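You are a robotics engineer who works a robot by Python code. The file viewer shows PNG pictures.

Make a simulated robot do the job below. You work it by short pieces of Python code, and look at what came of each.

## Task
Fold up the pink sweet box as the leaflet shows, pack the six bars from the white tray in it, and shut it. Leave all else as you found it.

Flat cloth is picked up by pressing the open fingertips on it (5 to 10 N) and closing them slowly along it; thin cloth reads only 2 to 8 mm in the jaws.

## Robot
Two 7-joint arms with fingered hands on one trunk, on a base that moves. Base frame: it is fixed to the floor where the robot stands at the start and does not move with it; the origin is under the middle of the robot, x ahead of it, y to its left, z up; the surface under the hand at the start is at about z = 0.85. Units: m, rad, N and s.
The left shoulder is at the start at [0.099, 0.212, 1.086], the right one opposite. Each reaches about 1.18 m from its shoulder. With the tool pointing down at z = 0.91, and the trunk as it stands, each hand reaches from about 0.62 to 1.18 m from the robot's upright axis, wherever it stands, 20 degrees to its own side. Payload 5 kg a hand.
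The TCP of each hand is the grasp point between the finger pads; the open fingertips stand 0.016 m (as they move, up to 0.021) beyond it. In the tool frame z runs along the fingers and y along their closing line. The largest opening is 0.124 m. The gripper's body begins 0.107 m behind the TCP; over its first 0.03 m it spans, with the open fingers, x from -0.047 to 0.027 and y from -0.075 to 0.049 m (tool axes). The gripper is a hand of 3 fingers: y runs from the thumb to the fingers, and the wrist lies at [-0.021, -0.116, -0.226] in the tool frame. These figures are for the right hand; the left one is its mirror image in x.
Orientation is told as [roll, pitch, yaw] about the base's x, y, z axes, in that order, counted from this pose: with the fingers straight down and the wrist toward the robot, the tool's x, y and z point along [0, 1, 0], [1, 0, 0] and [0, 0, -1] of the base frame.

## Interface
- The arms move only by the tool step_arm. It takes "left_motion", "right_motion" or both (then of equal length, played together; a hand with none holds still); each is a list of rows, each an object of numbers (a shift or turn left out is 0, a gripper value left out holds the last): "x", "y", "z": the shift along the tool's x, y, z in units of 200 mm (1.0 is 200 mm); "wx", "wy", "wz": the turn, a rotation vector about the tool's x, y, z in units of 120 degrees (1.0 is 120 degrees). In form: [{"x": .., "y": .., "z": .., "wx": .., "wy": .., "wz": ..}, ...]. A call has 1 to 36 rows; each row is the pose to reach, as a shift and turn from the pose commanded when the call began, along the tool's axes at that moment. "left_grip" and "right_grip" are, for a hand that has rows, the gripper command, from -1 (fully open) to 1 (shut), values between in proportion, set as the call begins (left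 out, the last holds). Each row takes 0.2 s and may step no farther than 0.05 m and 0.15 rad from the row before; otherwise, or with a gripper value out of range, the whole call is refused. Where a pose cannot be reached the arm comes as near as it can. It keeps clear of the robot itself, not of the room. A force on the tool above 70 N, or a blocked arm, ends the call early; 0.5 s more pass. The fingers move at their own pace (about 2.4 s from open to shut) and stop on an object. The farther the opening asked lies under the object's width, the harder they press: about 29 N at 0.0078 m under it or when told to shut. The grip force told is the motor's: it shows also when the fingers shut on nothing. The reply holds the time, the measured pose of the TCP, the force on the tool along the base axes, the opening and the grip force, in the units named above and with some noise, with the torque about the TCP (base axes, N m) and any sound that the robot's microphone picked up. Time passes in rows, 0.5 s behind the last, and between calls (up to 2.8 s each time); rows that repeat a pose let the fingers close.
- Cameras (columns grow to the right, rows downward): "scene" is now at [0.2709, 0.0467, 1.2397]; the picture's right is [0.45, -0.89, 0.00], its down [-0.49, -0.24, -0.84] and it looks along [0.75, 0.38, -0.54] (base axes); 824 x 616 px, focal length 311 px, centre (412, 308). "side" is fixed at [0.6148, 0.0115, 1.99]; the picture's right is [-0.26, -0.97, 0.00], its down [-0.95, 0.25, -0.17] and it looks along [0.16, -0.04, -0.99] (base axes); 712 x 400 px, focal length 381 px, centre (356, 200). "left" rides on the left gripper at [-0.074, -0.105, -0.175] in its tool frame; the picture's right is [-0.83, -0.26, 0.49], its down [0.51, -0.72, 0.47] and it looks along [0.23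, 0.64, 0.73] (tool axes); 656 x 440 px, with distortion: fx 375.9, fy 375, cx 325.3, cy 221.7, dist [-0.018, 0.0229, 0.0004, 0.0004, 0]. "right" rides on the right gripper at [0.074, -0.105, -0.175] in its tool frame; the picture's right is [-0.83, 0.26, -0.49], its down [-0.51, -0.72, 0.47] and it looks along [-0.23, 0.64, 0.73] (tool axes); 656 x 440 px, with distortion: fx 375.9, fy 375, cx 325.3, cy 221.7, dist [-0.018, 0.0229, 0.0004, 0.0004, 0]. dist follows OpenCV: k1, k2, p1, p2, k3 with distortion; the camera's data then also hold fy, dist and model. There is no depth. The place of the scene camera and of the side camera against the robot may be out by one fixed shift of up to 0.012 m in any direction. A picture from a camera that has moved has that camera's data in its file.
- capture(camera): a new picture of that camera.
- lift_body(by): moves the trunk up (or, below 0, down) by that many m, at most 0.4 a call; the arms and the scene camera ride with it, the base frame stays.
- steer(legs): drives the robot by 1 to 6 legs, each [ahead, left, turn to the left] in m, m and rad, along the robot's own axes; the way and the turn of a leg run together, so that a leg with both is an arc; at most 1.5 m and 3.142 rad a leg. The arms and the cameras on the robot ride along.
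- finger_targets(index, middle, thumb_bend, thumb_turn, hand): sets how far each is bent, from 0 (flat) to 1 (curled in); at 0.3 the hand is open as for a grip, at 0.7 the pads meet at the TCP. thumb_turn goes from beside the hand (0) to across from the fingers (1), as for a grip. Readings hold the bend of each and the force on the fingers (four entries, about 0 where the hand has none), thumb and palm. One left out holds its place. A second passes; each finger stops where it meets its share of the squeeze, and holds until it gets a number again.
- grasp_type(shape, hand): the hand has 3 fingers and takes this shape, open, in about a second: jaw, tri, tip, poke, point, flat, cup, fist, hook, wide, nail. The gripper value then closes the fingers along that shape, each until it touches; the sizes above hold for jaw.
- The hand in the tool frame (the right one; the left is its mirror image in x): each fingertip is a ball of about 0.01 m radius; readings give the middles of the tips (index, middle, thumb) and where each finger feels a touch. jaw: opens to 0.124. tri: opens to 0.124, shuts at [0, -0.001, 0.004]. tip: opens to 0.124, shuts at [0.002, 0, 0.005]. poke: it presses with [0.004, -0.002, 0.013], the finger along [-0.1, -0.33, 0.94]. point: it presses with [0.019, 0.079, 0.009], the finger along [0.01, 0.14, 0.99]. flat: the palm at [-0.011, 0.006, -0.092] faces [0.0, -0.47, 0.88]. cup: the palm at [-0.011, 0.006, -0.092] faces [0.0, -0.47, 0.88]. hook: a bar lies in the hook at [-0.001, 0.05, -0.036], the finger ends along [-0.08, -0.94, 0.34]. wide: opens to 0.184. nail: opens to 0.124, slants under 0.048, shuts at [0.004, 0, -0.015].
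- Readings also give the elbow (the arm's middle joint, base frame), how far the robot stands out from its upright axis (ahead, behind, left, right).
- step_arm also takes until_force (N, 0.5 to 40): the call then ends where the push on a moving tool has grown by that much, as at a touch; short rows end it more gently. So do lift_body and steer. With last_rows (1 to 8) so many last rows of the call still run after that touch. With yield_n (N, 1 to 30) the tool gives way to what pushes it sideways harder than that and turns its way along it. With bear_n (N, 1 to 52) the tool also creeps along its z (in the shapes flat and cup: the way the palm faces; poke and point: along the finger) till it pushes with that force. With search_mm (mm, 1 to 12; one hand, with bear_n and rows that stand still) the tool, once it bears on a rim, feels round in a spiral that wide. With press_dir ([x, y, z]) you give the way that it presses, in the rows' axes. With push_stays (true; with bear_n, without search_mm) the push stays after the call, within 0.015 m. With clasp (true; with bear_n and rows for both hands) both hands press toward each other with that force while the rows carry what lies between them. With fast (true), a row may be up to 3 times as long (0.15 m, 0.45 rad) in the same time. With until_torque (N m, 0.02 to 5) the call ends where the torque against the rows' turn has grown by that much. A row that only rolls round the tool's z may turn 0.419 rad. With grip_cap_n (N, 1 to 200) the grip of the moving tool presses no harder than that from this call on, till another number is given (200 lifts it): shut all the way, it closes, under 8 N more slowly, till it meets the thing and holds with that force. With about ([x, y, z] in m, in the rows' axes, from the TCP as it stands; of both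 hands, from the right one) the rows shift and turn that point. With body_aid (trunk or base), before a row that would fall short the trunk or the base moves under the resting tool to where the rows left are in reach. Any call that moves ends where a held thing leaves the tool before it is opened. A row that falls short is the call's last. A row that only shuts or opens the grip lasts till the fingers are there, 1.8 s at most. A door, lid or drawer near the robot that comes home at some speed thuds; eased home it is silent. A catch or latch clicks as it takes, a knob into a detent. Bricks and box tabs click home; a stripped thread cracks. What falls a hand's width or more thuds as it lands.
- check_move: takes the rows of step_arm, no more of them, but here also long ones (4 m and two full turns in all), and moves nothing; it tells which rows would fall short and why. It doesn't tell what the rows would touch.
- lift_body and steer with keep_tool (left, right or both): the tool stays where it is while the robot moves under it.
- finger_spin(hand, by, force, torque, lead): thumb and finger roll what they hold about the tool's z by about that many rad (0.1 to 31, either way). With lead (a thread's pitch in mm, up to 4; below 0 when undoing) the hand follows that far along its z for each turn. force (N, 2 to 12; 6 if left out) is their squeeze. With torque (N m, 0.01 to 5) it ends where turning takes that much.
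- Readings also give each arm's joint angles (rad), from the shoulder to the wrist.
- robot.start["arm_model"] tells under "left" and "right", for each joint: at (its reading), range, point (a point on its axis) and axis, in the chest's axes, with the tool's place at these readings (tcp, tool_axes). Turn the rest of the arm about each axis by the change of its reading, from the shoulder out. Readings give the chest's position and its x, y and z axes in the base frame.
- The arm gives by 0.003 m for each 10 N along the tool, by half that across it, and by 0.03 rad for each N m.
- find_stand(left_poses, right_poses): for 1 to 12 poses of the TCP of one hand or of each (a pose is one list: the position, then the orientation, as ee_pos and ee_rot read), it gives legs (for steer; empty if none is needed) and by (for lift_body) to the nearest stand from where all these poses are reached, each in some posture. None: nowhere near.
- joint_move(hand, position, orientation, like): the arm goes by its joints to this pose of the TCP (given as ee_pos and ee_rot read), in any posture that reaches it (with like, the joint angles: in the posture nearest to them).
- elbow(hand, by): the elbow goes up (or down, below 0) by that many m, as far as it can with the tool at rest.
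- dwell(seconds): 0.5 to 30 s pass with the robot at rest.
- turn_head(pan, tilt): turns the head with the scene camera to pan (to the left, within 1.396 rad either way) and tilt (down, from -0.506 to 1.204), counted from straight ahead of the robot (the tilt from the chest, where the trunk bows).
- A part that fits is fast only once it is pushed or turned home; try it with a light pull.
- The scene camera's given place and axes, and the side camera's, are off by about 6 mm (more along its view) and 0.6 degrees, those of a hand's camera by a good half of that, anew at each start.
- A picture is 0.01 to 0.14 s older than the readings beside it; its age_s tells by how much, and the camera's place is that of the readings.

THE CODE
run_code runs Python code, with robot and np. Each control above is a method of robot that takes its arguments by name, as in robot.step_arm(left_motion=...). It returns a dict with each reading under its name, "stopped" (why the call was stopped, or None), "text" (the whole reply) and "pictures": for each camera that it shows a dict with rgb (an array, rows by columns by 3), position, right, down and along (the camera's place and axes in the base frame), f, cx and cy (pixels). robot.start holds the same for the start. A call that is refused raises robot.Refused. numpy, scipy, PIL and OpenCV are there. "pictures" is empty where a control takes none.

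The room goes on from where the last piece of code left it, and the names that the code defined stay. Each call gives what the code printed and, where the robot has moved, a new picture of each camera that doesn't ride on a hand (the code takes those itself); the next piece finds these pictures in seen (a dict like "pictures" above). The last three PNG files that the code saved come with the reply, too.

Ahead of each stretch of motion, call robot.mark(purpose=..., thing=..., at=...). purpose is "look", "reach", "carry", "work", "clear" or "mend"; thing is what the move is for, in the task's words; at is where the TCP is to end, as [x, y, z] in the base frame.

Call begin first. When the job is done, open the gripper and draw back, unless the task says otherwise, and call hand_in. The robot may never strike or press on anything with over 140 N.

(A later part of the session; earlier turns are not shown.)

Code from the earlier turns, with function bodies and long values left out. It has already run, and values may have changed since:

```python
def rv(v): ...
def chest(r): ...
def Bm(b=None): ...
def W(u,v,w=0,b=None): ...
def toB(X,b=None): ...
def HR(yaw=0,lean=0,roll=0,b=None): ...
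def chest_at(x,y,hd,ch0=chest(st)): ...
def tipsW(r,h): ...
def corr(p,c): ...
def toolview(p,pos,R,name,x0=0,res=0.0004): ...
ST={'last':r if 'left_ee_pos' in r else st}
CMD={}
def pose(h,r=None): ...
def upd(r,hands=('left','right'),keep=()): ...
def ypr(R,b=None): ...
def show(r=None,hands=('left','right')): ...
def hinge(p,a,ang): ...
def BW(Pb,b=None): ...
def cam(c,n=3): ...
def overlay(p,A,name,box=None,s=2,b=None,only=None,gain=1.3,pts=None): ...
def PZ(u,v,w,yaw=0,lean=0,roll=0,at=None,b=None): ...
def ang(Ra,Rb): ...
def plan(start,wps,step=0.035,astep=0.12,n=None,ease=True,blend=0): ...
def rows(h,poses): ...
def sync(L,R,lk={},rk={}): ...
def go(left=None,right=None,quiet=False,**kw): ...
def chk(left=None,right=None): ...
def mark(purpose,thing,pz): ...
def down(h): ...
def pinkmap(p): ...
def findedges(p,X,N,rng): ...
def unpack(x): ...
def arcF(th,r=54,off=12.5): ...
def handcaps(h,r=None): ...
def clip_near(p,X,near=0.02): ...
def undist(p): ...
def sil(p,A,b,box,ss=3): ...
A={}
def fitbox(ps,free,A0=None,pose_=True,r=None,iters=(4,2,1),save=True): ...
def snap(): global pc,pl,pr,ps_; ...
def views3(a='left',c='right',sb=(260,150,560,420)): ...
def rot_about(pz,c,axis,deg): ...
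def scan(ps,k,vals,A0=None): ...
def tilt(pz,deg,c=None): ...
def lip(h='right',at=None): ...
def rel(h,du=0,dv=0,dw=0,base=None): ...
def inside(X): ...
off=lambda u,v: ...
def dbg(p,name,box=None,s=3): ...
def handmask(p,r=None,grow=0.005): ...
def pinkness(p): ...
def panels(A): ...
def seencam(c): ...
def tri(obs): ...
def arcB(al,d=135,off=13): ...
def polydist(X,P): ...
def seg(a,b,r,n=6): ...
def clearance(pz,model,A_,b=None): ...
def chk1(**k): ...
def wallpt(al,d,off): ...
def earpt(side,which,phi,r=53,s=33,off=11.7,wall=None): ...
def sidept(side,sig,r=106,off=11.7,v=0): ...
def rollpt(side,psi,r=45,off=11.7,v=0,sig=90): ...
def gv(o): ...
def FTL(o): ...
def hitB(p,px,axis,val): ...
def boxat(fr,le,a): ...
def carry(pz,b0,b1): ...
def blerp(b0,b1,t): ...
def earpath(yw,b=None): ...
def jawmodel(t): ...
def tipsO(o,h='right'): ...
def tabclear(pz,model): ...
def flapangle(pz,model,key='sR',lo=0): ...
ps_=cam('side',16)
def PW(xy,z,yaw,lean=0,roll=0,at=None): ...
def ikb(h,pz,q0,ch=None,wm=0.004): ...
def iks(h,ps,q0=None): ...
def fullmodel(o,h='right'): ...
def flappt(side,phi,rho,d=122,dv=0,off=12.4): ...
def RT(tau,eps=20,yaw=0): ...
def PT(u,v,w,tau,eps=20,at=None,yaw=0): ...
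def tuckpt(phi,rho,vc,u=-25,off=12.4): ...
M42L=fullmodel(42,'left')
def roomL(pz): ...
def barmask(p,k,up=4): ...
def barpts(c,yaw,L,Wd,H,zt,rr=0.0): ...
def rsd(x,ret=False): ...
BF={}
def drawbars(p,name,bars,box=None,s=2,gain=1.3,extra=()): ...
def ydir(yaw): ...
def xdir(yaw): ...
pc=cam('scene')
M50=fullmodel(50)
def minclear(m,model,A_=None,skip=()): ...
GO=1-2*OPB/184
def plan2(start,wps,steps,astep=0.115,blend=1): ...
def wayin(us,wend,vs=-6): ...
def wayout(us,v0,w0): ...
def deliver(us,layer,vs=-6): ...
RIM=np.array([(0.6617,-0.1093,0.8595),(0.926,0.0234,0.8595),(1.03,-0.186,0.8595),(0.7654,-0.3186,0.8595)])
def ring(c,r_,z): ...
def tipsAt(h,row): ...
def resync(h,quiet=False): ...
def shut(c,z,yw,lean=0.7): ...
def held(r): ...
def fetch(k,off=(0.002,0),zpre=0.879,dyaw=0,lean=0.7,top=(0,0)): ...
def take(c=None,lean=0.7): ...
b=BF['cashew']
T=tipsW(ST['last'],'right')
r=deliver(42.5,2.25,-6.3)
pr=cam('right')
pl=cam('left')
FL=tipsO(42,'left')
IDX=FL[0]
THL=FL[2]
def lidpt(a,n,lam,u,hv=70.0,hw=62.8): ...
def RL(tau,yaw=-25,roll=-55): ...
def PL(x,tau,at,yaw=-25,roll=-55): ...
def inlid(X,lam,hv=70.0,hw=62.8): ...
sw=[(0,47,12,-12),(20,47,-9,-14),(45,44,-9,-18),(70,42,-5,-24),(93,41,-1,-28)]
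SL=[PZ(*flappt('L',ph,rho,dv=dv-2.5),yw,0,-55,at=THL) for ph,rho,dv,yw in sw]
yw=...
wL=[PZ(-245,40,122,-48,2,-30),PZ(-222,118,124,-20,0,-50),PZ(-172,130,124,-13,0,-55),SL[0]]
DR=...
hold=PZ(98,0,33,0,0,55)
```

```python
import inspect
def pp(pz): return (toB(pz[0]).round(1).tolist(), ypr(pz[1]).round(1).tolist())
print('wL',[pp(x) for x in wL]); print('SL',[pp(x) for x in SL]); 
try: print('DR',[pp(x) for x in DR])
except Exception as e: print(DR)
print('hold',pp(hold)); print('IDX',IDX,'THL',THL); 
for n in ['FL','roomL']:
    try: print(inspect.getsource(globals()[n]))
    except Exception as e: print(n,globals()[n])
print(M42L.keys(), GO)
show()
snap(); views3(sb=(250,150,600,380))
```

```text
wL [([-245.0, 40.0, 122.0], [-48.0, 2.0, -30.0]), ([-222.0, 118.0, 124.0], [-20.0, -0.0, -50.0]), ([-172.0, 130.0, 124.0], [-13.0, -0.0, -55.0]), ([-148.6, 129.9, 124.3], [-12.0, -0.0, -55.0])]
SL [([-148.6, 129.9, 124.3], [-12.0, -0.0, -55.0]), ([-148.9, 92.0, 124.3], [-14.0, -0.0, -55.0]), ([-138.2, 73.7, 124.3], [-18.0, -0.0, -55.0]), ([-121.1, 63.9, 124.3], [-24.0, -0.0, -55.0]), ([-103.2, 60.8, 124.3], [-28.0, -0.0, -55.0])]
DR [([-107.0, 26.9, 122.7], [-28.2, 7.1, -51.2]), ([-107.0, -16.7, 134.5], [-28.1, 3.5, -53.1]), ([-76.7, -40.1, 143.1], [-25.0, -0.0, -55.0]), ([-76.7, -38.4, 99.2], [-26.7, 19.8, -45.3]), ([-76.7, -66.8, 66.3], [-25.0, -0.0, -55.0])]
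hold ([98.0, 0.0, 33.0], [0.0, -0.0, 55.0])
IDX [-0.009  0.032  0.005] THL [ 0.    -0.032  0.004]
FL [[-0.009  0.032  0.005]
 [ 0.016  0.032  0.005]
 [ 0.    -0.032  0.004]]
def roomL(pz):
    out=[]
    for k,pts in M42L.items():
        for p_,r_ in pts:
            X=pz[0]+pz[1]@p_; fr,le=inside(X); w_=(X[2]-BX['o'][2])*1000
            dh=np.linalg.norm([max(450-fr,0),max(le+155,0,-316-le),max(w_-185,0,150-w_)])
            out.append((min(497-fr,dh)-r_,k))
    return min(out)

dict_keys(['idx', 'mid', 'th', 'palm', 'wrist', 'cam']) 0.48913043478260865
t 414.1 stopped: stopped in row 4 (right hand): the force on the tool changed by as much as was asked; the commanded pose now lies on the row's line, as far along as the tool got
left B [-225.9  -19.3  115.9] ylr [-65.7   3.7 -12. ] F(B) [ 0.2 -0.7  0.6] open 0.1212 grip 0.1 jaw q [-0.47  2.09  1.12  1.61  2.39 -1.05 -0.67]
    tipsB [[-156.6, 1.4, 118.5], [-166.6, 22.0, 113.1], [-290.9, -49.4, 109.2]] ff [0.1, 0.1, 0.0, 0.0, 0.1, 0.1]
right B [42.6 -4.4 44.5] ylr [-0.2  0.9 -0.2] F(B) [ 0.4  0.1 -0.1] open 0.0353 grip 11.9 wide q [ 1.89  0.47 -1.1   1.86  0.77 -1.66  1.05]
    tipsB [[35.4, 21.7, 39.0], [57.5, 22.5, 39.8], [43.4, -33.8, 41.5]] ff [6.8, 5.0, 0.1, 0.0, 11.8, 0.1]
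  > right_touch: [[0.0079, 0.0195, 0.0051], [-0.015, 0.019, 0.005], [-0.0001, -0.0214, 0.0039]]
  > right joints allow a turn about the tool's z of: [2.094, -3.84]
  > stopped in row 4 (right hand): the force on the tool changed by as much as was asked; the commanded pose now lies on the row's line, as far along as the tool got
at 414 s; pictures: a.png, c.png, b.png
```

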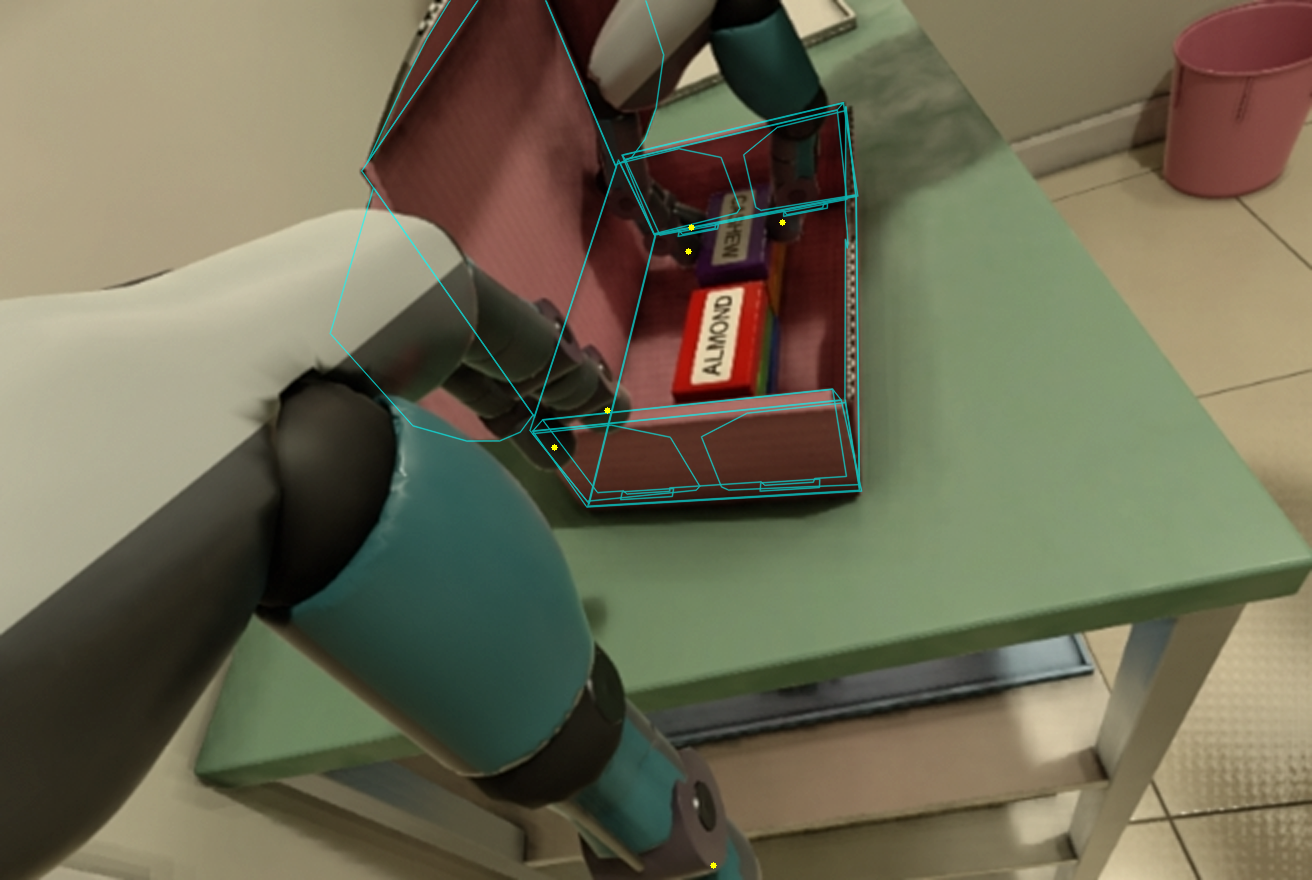

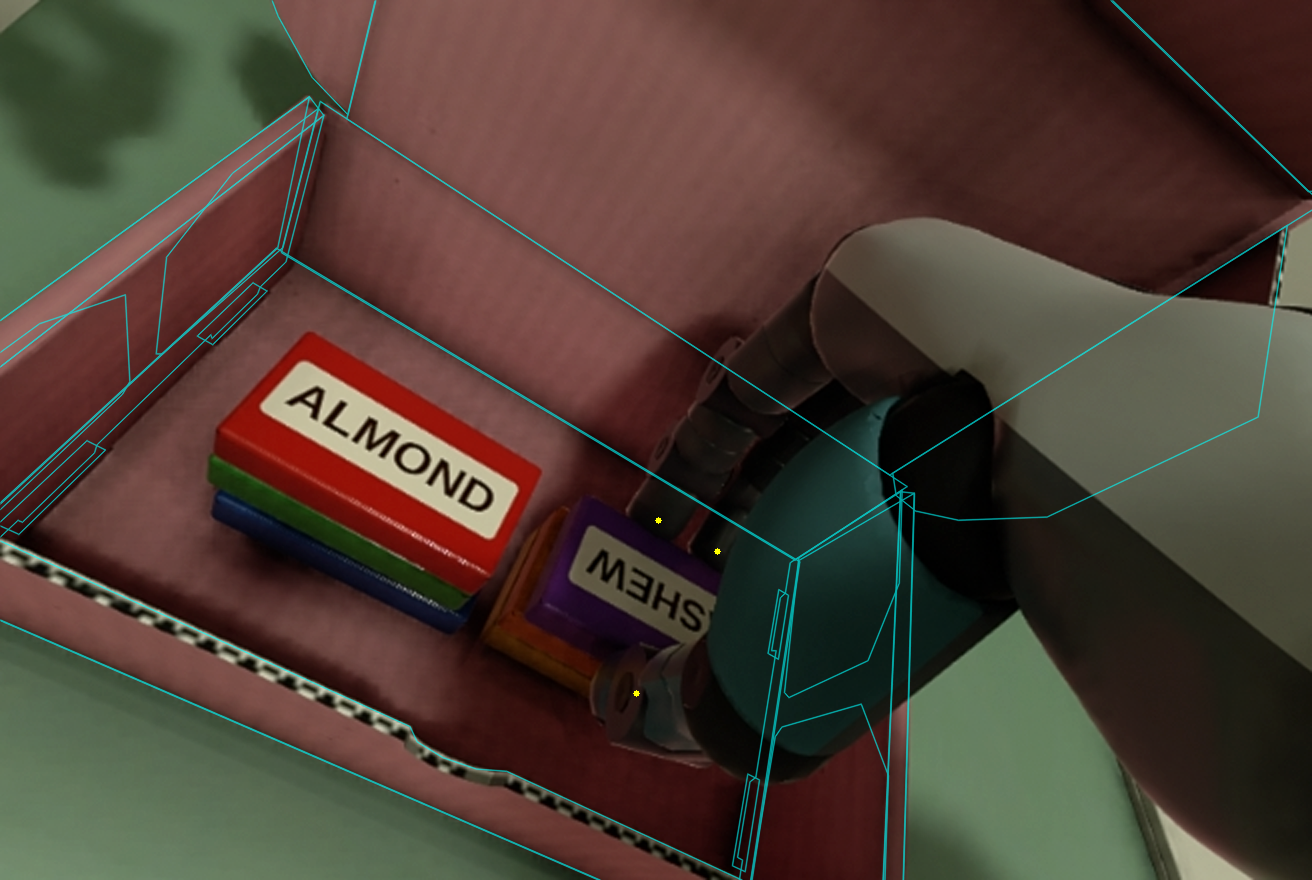

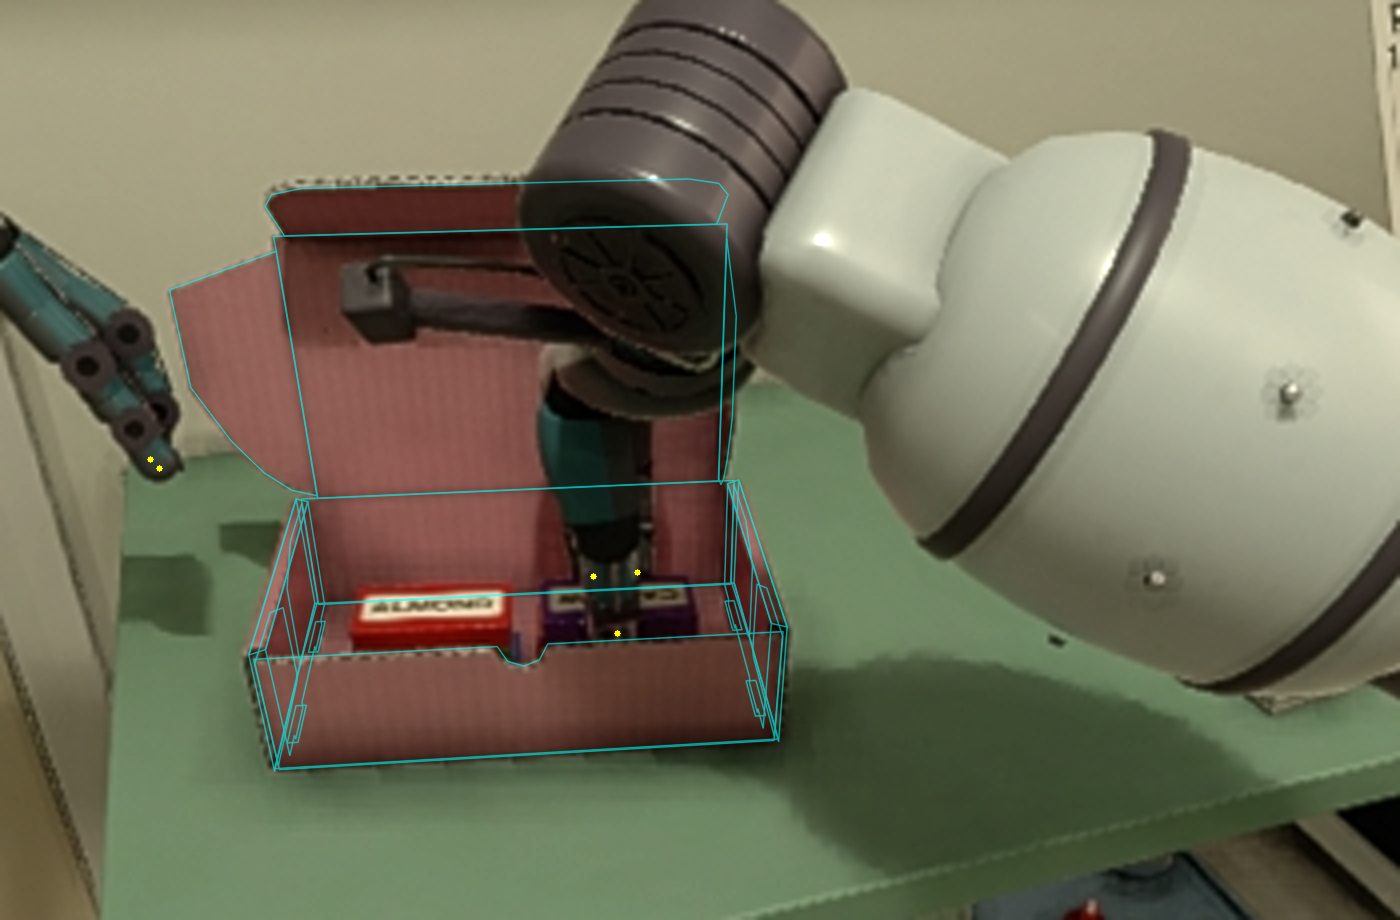

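```python
resync('right'); resync('left')
c=toB(CMD['right'][0]); print(c)
st=(CMD['right'][0]+np.array([0,0,-0.0007]),CMD['right'][1])
wps,steps=wayout(43,c[1],c[2])
mR=[st,st]+plan2(st,wps,steps)
print(len(mR),chk1(right=mR))
print(minclear(mR,M50))
```

```text
right cmd [41.7 -4.9 43.4] [-0.1  0.7  0. ] meas [42.6 -4.4 44.5] [-0.2  0.9 -0.2]
left cmd [-225.7  -19.2  116.6] [-65.8   3.8 -11.9] meas [-225.9  -19.3  115.9] [-65.7   3.7 -12. ]
[41.651 -4.936 43.407]
11 every row is in reach
[(7.7, 'th', 'f'), (7.7, 'th', 'f'), (9.0, 'th', 'f'), (12.8, 'idx', 'lid'), (10.5, 'th', 'f'), (9.7, 'th', 'f'), (21.8, 'th', 'f'), (22.1, 'mid', 'pR'), (19.8, 'idx', 'pR'), (28.2, 'idx', 'sR'), (48.1, 'idx', 'pR')]
at 414 s; pictures: scene, side
```

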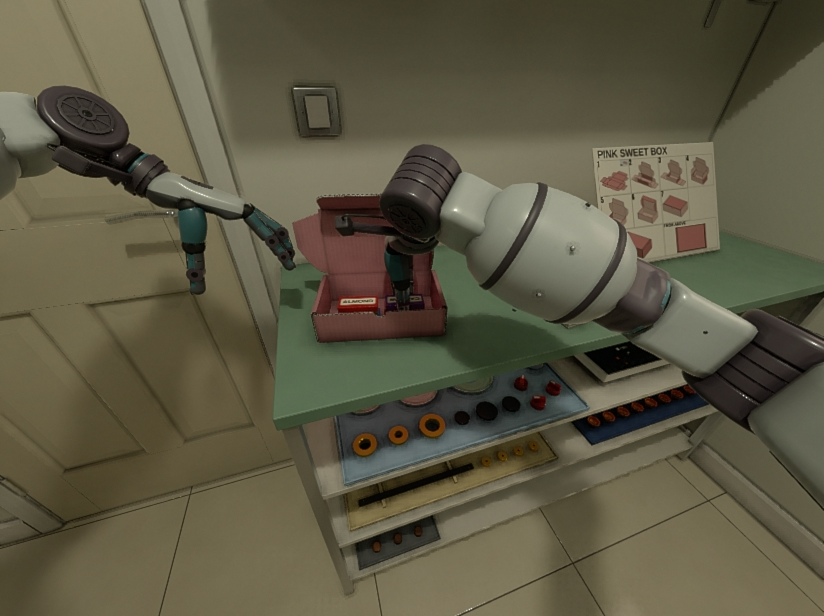

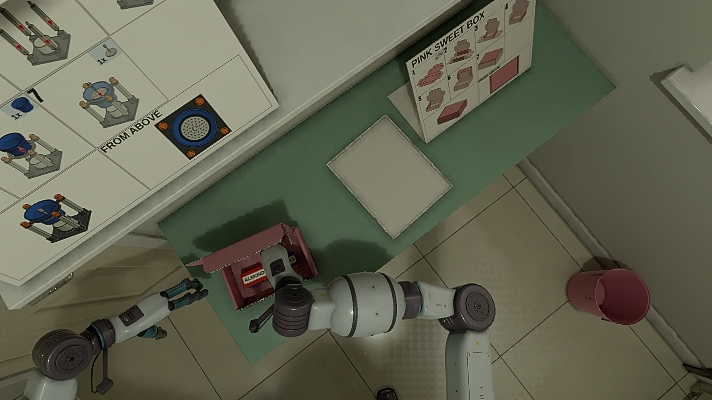

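```python
mark('clear','sweet bar',mR[-1])
r=go(right=mR,right_grip=GO)
snap(); fitbox([pc,pl,ps_],['dL','tuck','lid']); views3(sb=(250,150,600,380))
```

```text
t 417.8 stopped: None
right B [173.7 -87.6  97.7] ylr [0.2 4.9 0.1] F(B) [ 0.2 -0.1  0.9] open 0.0464 grip 0.1 wide q [ 1.84  0.79 -0.94  2.16  0.88 -1.67  1.01]
    tipsB [[165.6, -54.7, 95.6], [189.8, -54.3, 95.8], [174.1, -122.5, 91.2]] ff [0.0, 0.0, 0.1, 0.1, 0.0, 0.0]
  > right joints allow a turn about the tool's z of: [1.92, -4.014]
shift [-0.6  0.7] turn 0.02 {'dL': -6.1, 'tuck': 55.3, 'lid': 3.4} info [2.49 2.86 1.58 0.51 2.29 4.77]
at 418 s; pictures: scene, side, a.png, c.png, b.png
```

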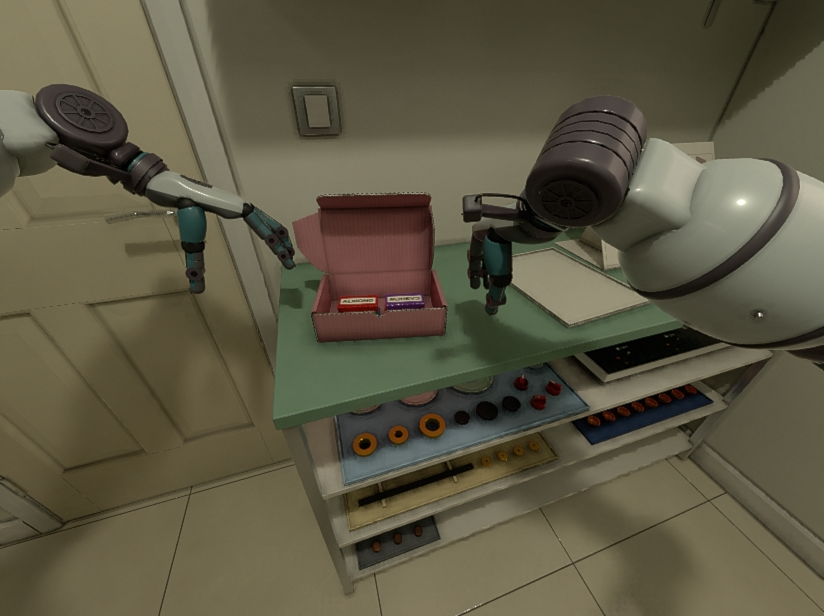

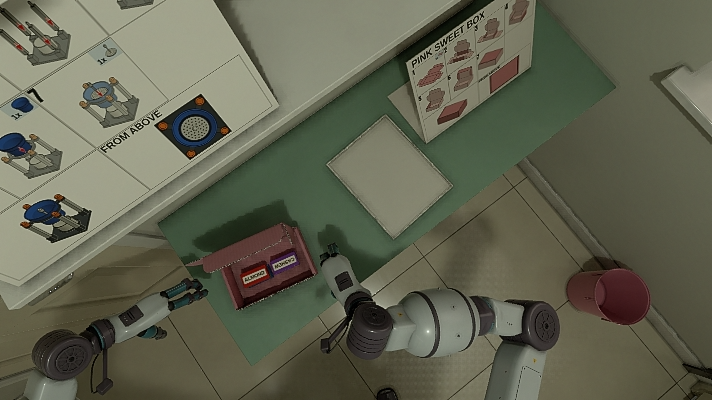

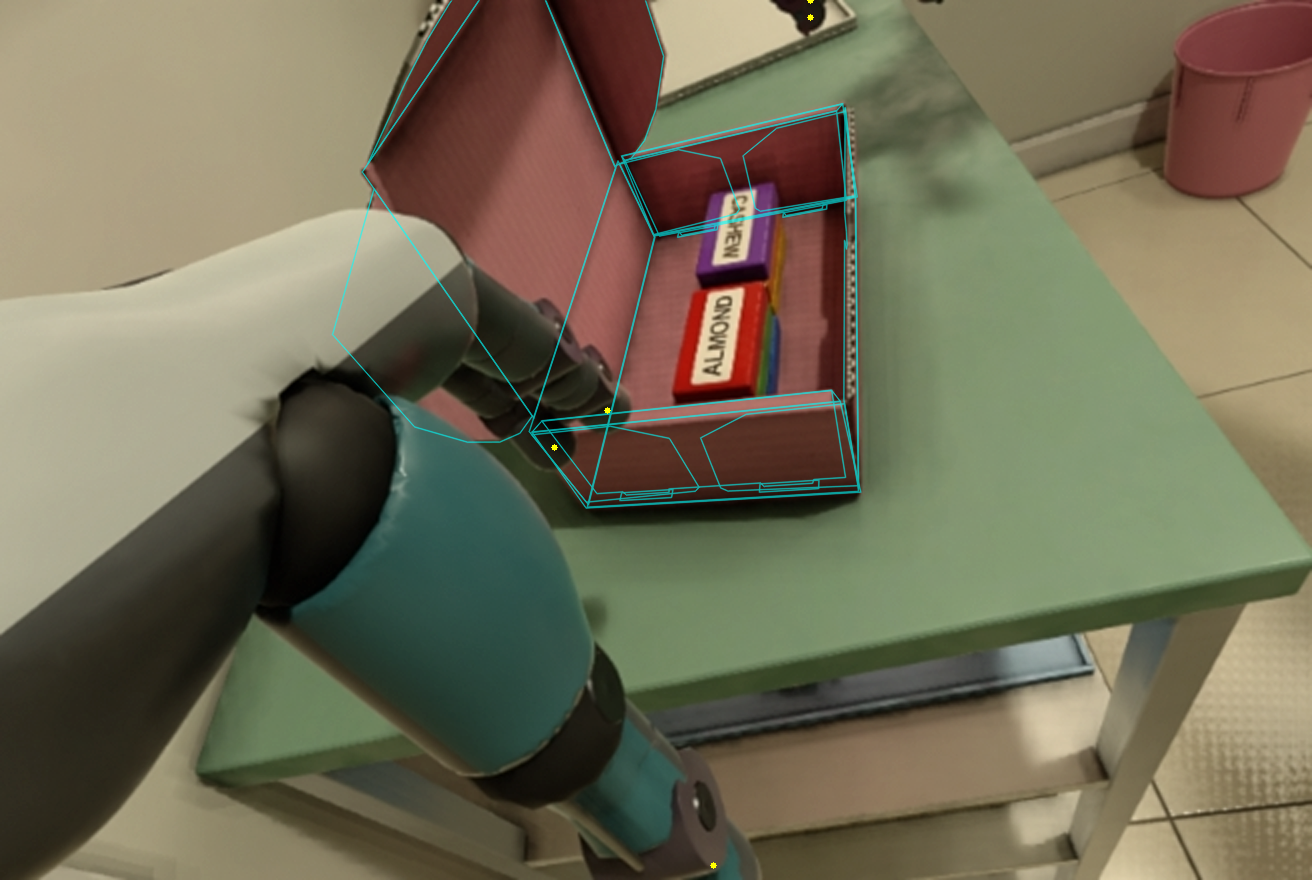

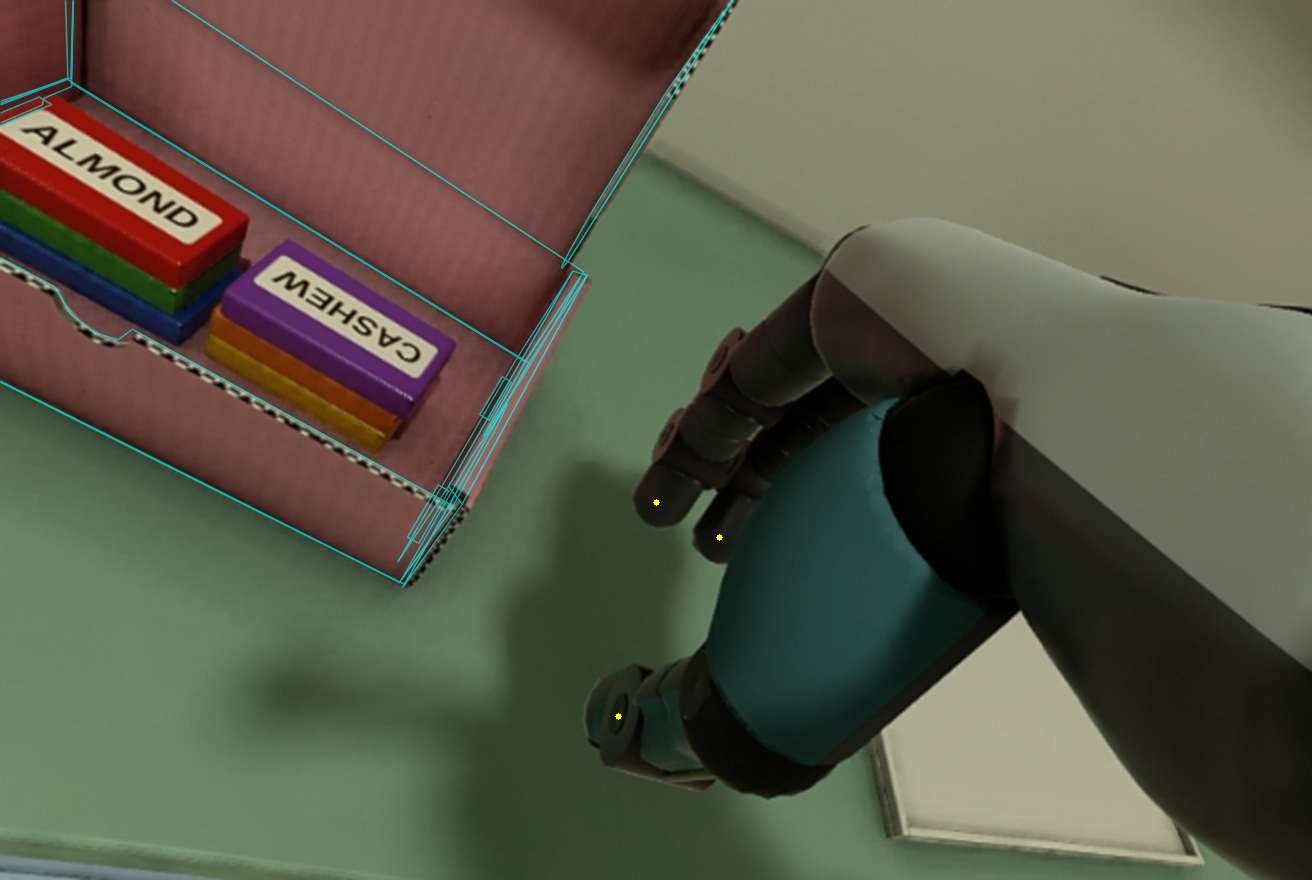

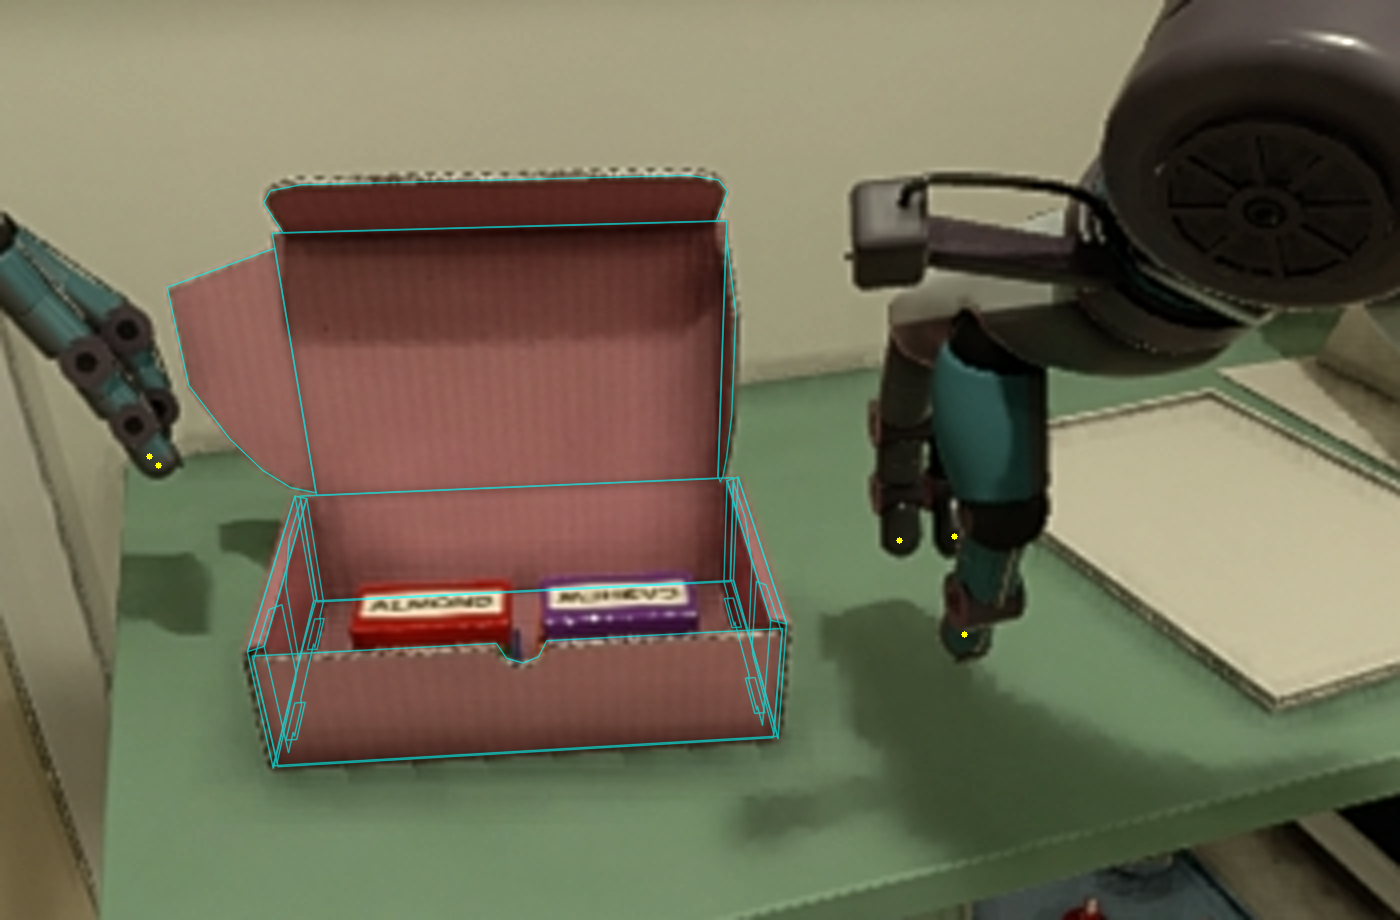

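```python
resync('right'); resync('left')
hold=PZ(98,0,33,0,0,55)
mR=plan2(CMD['right'],[PZ(205,-45,88,0,3,22),PZ(195,-8,74,0,0,45),PZ(160,0,62,0,0,55),hold],[0.025,0.025,0.025,0.018],astep=0.10)
mL=plan2(CMD['left'],wL,[0.03,0.03,0.025,0.015],astep=0.11)
print(len(mR),len(mL))
def tipsWide(o):
    y=(o+21)/2000; z=np.interp(o,[40,100,141,184],[0.005,0.004,-0.003,-0.019])
    return np.array([[0.009,y,z],[-0.016,y,z],[0,-y,z-0.001]])
def modelT(t,h):
    m=1 if h=='right' else -1; M=jawmodel(t); v=lambda x,y,z:np.array([m*x,y,z])/1000
    M['palm']=seg(v(10,35,-100),v(2,-60,-150),21,6)+seg(v(-16,35,-100),v(-22,-60,-150),21,6)
    M['wrist']=seg(v(-21,-80,-165),v(-21,-116,-226),40,3)+[(v(-21,-116,-226),62)]
    M['cam']=seg(v(-21,-90,-180),v(74,-105,-175),8,4)+[(v(78,-110,-185),24)]
    return M
for i,pz in enumerate(mR):
    o=min(168,47+11*(i+1)); print('R',i,pp(pz),o,minclear([pz],modelT(tipsWide(o),'right')))
for i,pz in enumerate(mL):
    o=max(42,121-10*(i+1)); print('L',i,pp(pz),o,minclear([pz],fullmodel(o,'left')),roomL(pz))
print(chk1(left=mL,right=mR))
```

```text
right cmd [175.6 -88.8  97.9] [-0.  5. -0.] meas [174.3 -88.3  97.7] [0.1 4.9 0.1]
left cmd [-225.1  -19.8  116.6] [-65.8   3.8 -11.9] meas [-225.6  -19.7  116. ] [-65.7   3.7 -11.9]
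15 14
R 0 ([180.4, -81.6, 96.3], [-0.1, 4.7, 3.0]) 58 [(52.2, 'idx', 'sR')]
R 1 ([186.9, -72.0, 94.1], [-0.1, 4.2, 8.4]) 69 [(57.2, 'idx', 'sR')]
R 2 ([194.1, -61.2, 91.7], [-0.1, 3.7, 13.9]) 80 [(63.2, 'idx', 'sR')]
R 3 ([200.2, -50.6, 89.1], [-0.0, 3.2, 19.3]) 91 [(68.1, 'idx', 'sR')]
R 4 ([202.6, -40.8, 86.2], [-0.1, 2.6, 24.8]) 102 [(70.0, 'idx', 'sR')]
R 5 ([201.4, -31.9, 83.0], [-0.1, 1.9, 30.2]) 113 [(69.6, 'idx', 'sR')]
R 6 ([199.1, -23.1, 79.7], [-0.1, 1.2, 35.6]) 124 [(68.3, 'idx', 'sR')]
R 7 ([195.6, -14.7, 76.2], [-0.1, 0.5, 41.0]) 135 [(66.0, 'idx', 'sR')]
R 8 ([186.8, -7.6, 71.7], [-0.0, 0.0, 46.4]) 146 [(59.6, 'idx', 'pR')]
R 9 ([171.2, -2.9, 65.6], [0.0, -0.0, 51.9]) 157 [(49.6, 'idx', 'pR')]
R 10 ([153.7, -0.6, 58.7], [0.0, -0.0, 55.0]) 168 [(39.3, 'idx', 'sR')]
R 11 ([137.7, -0.0, 51.6], [0.0, -0.0, 55.0]) 168 [(25.2, 'idx', 'sR')]
R 12 ([122.1, 0.0, 44.3], [0.0, -0.0, 55.0]) 168 [(12.2, 'idx', 'b')]
R 13 ([108.3, -0.0, 37.8], [0.0, -0.0, 55.0]) 168 [(4.7, 'idx', 'b')]
R 14 ([98.0, -0.0, 33.0], [0.0, -0.0, 55.0]) 168 [(2.6, 'th', 'sR')]
L 0 ([-228.3, -9.9, 117.5], [-63.3, 3.9, -14.4]) 111 [(26.3, 'mid', 'dL')] (np.float64(162.10939034927094), 'wrist')
L 1 ([-232.6, 3.3, 118.7], [-58.8, 3.8, -19.0]) 101 [(23.9, 'mid', 'dL')] (np.float64(143.94068937824613), 'wrist')
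L 2 ([-237.5, 18.2, 120.1], [-54.3, 3.3, -23.6]) 91 [(24.2, 'idx', 'dL')] (np.float64(125.10807349589686), 'wrist')
L 3 ([-241.0, 33.1, 121.3], [-49.9, 2.5, -28.1]) 81 [(27.1, 'idx', 'dL')] (np.float64(107.58299700803667), 'wrist')
L 4 ([-241.0, 47.6, 122.1], [-45.0, 2.3, -32.1]) 71 [(31.6, 'idx', 'dL')] (np.float64(94.0888739166316), 'wrist')
L 5 ([-237.7, 62.0, 122.6], [-39.9, 2.4, -35.9]) 61 [(34.3, 'idx', 'dL')] (np.float64(83.89840399635477), 'wrist')
L 6 ([-233.5, 76.2, 122.9], [-34.7, 2.3, -39.6]) 51 [(39.3, 'idx', 'dL')] (np.float64(74.93094652269309), 'wrist')
L 7 ([-229.3, 90.5, 123.3], [-29.6, 1.8, -43.2]) 42 [(46.2, 'idx', 'dL')] (np.float64(67.02253655715998), 'wrist')
L 8 ([-224.5, 104.5, 123.7], [-24.5, 1.0, -46.9]) 42 [(55.3, 'idx', 'dL')] (np.float64(58.30665429222256), 'palm')
L 9 ([-214.2, 116.2, 123.9], [-19.6, 0.0, -50.3]) 42 [(51.3, 'th', 'dL')] (np.float64(50.82232109861263), 'palm')
L 10 ([-194.7, 123.8, 124.0], [-16.3, 0.1, -52.7]) 42 [(31.7, 'th', 'dL')] (np.float64(50.018858787689624), 'palm')
L 11 ([-173.1, 128.0, 124.1], [-13.0, -0.0, -55.0]) 42 [(13.2, 'th', 'dL')] (np.float64(53.311887998119175), 'palm')
L 12 ([-157.7, 129.4, 124.2], [-12.4, -0.0, -55.0]) 42 [(6.9, 'th', 'dL')] (np.float64(56.02758134965296), 'palm')
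L 13 ([-147.9, 129.3, 124.3], [-12.0, -0.0, -55.0]) 42 [(4.5, 'th', 'dL')] (np.float64(58.57831333570334), 'palm')
every row is in reach
at 418 s; pictures: scene, side
```

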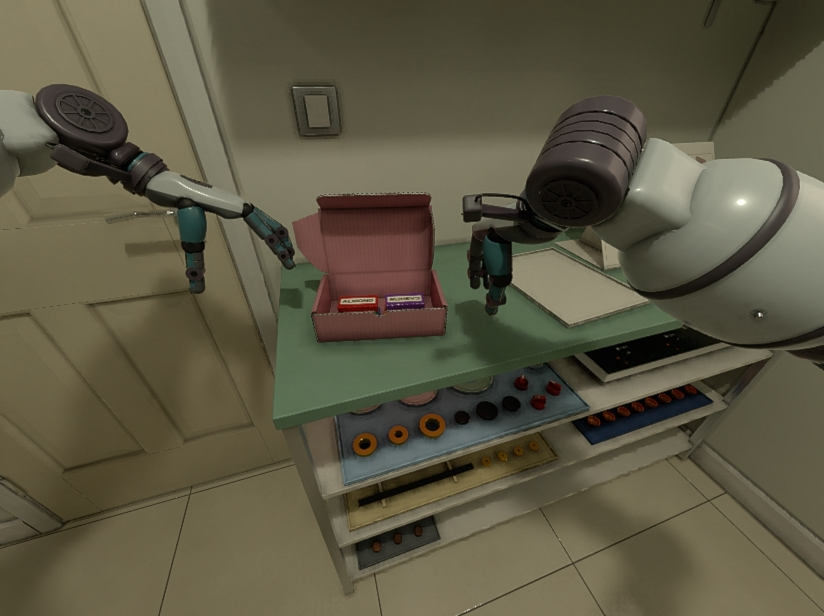

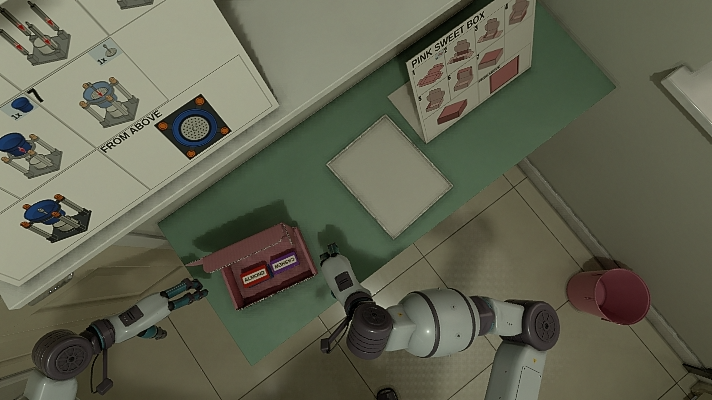

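```python
hold=PZ(101,0,33,0,0,55)
mR=plan2(CMD['right'],[PZ(192,-45,88,0,3,22),PZ(185,-8,74,0,0,45),PZ(160,0,62,0,0,55),hold],[0.025,0.025,0.025,0.018],astep=0.10)
wL[-1]=(SL[0][0]+Bm()@np.array([0,0.002,0]),SL[0][1])
mL=plan2(CMD['left'],wL,[0.03,0.03,0.025,0.015],astep=0.11)
print(chk1(left=mL,right=mR))
mark('reach','pink sweet box',mL[-1])
r=go(left=mL,right=mR,left_grip=1-2*42/124,right_grip=1-2*172/184)
snap(); fitbox([pc,ps_,pr],['dL','lid']); views3(sb=(250,150,600,380))
```

```text
every row is in reach
t 421.2 stopped: None
left B [-147.3  131.6  123.9] ylr [-12.1  -0.1 -55.1] F(B) [-0.2 -0.3  0. ] open 0.0416 grip 0.0 jaw q [-0.75  2.2   1.28  1.4   2.58 -0.61  0.14]
    tipsB [[-132.6, 159.2, 127.7], [-146.8, 162.0, 108.7], [-150.5, 99.5, 122.1]] ff [0.0, 0.0, 0.1, 0.1, 0.0, 0.0]
right B [102.4   0.7  32.9] ylr [ 0.2  0.1 54.7] F(B) [1.  0.5 0.4] open 0.1715 grip 0.1 wide q [ 1.41  0.72 -0.67  1.85  1.25 -0.9   0.98]
    tipsB [[107.1, 95.5, 48.2], [121.3, 97.2, 26.5], [115.2, -96.4, 41.2]] ff [0.0, 0.0, 0.0, 0.0, 0.6, 0.1]
  > right_touch: [-, -, [0.0063, -0.0715, -0.0213]]
  > left joints allow a turn about the tool's z of: [0.873, -1.745]
  > right joints allow a turn about the tool's z of: [2.443, -3.491]
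shift [-0.2  0.8] turn -0.4 {'dL': -4.7, 'lid': 3.0} info [3.5  4.2  2.2  0.9  3.94]
at 421 s; pictures: scene, side, a.png, c.png, b.png
```

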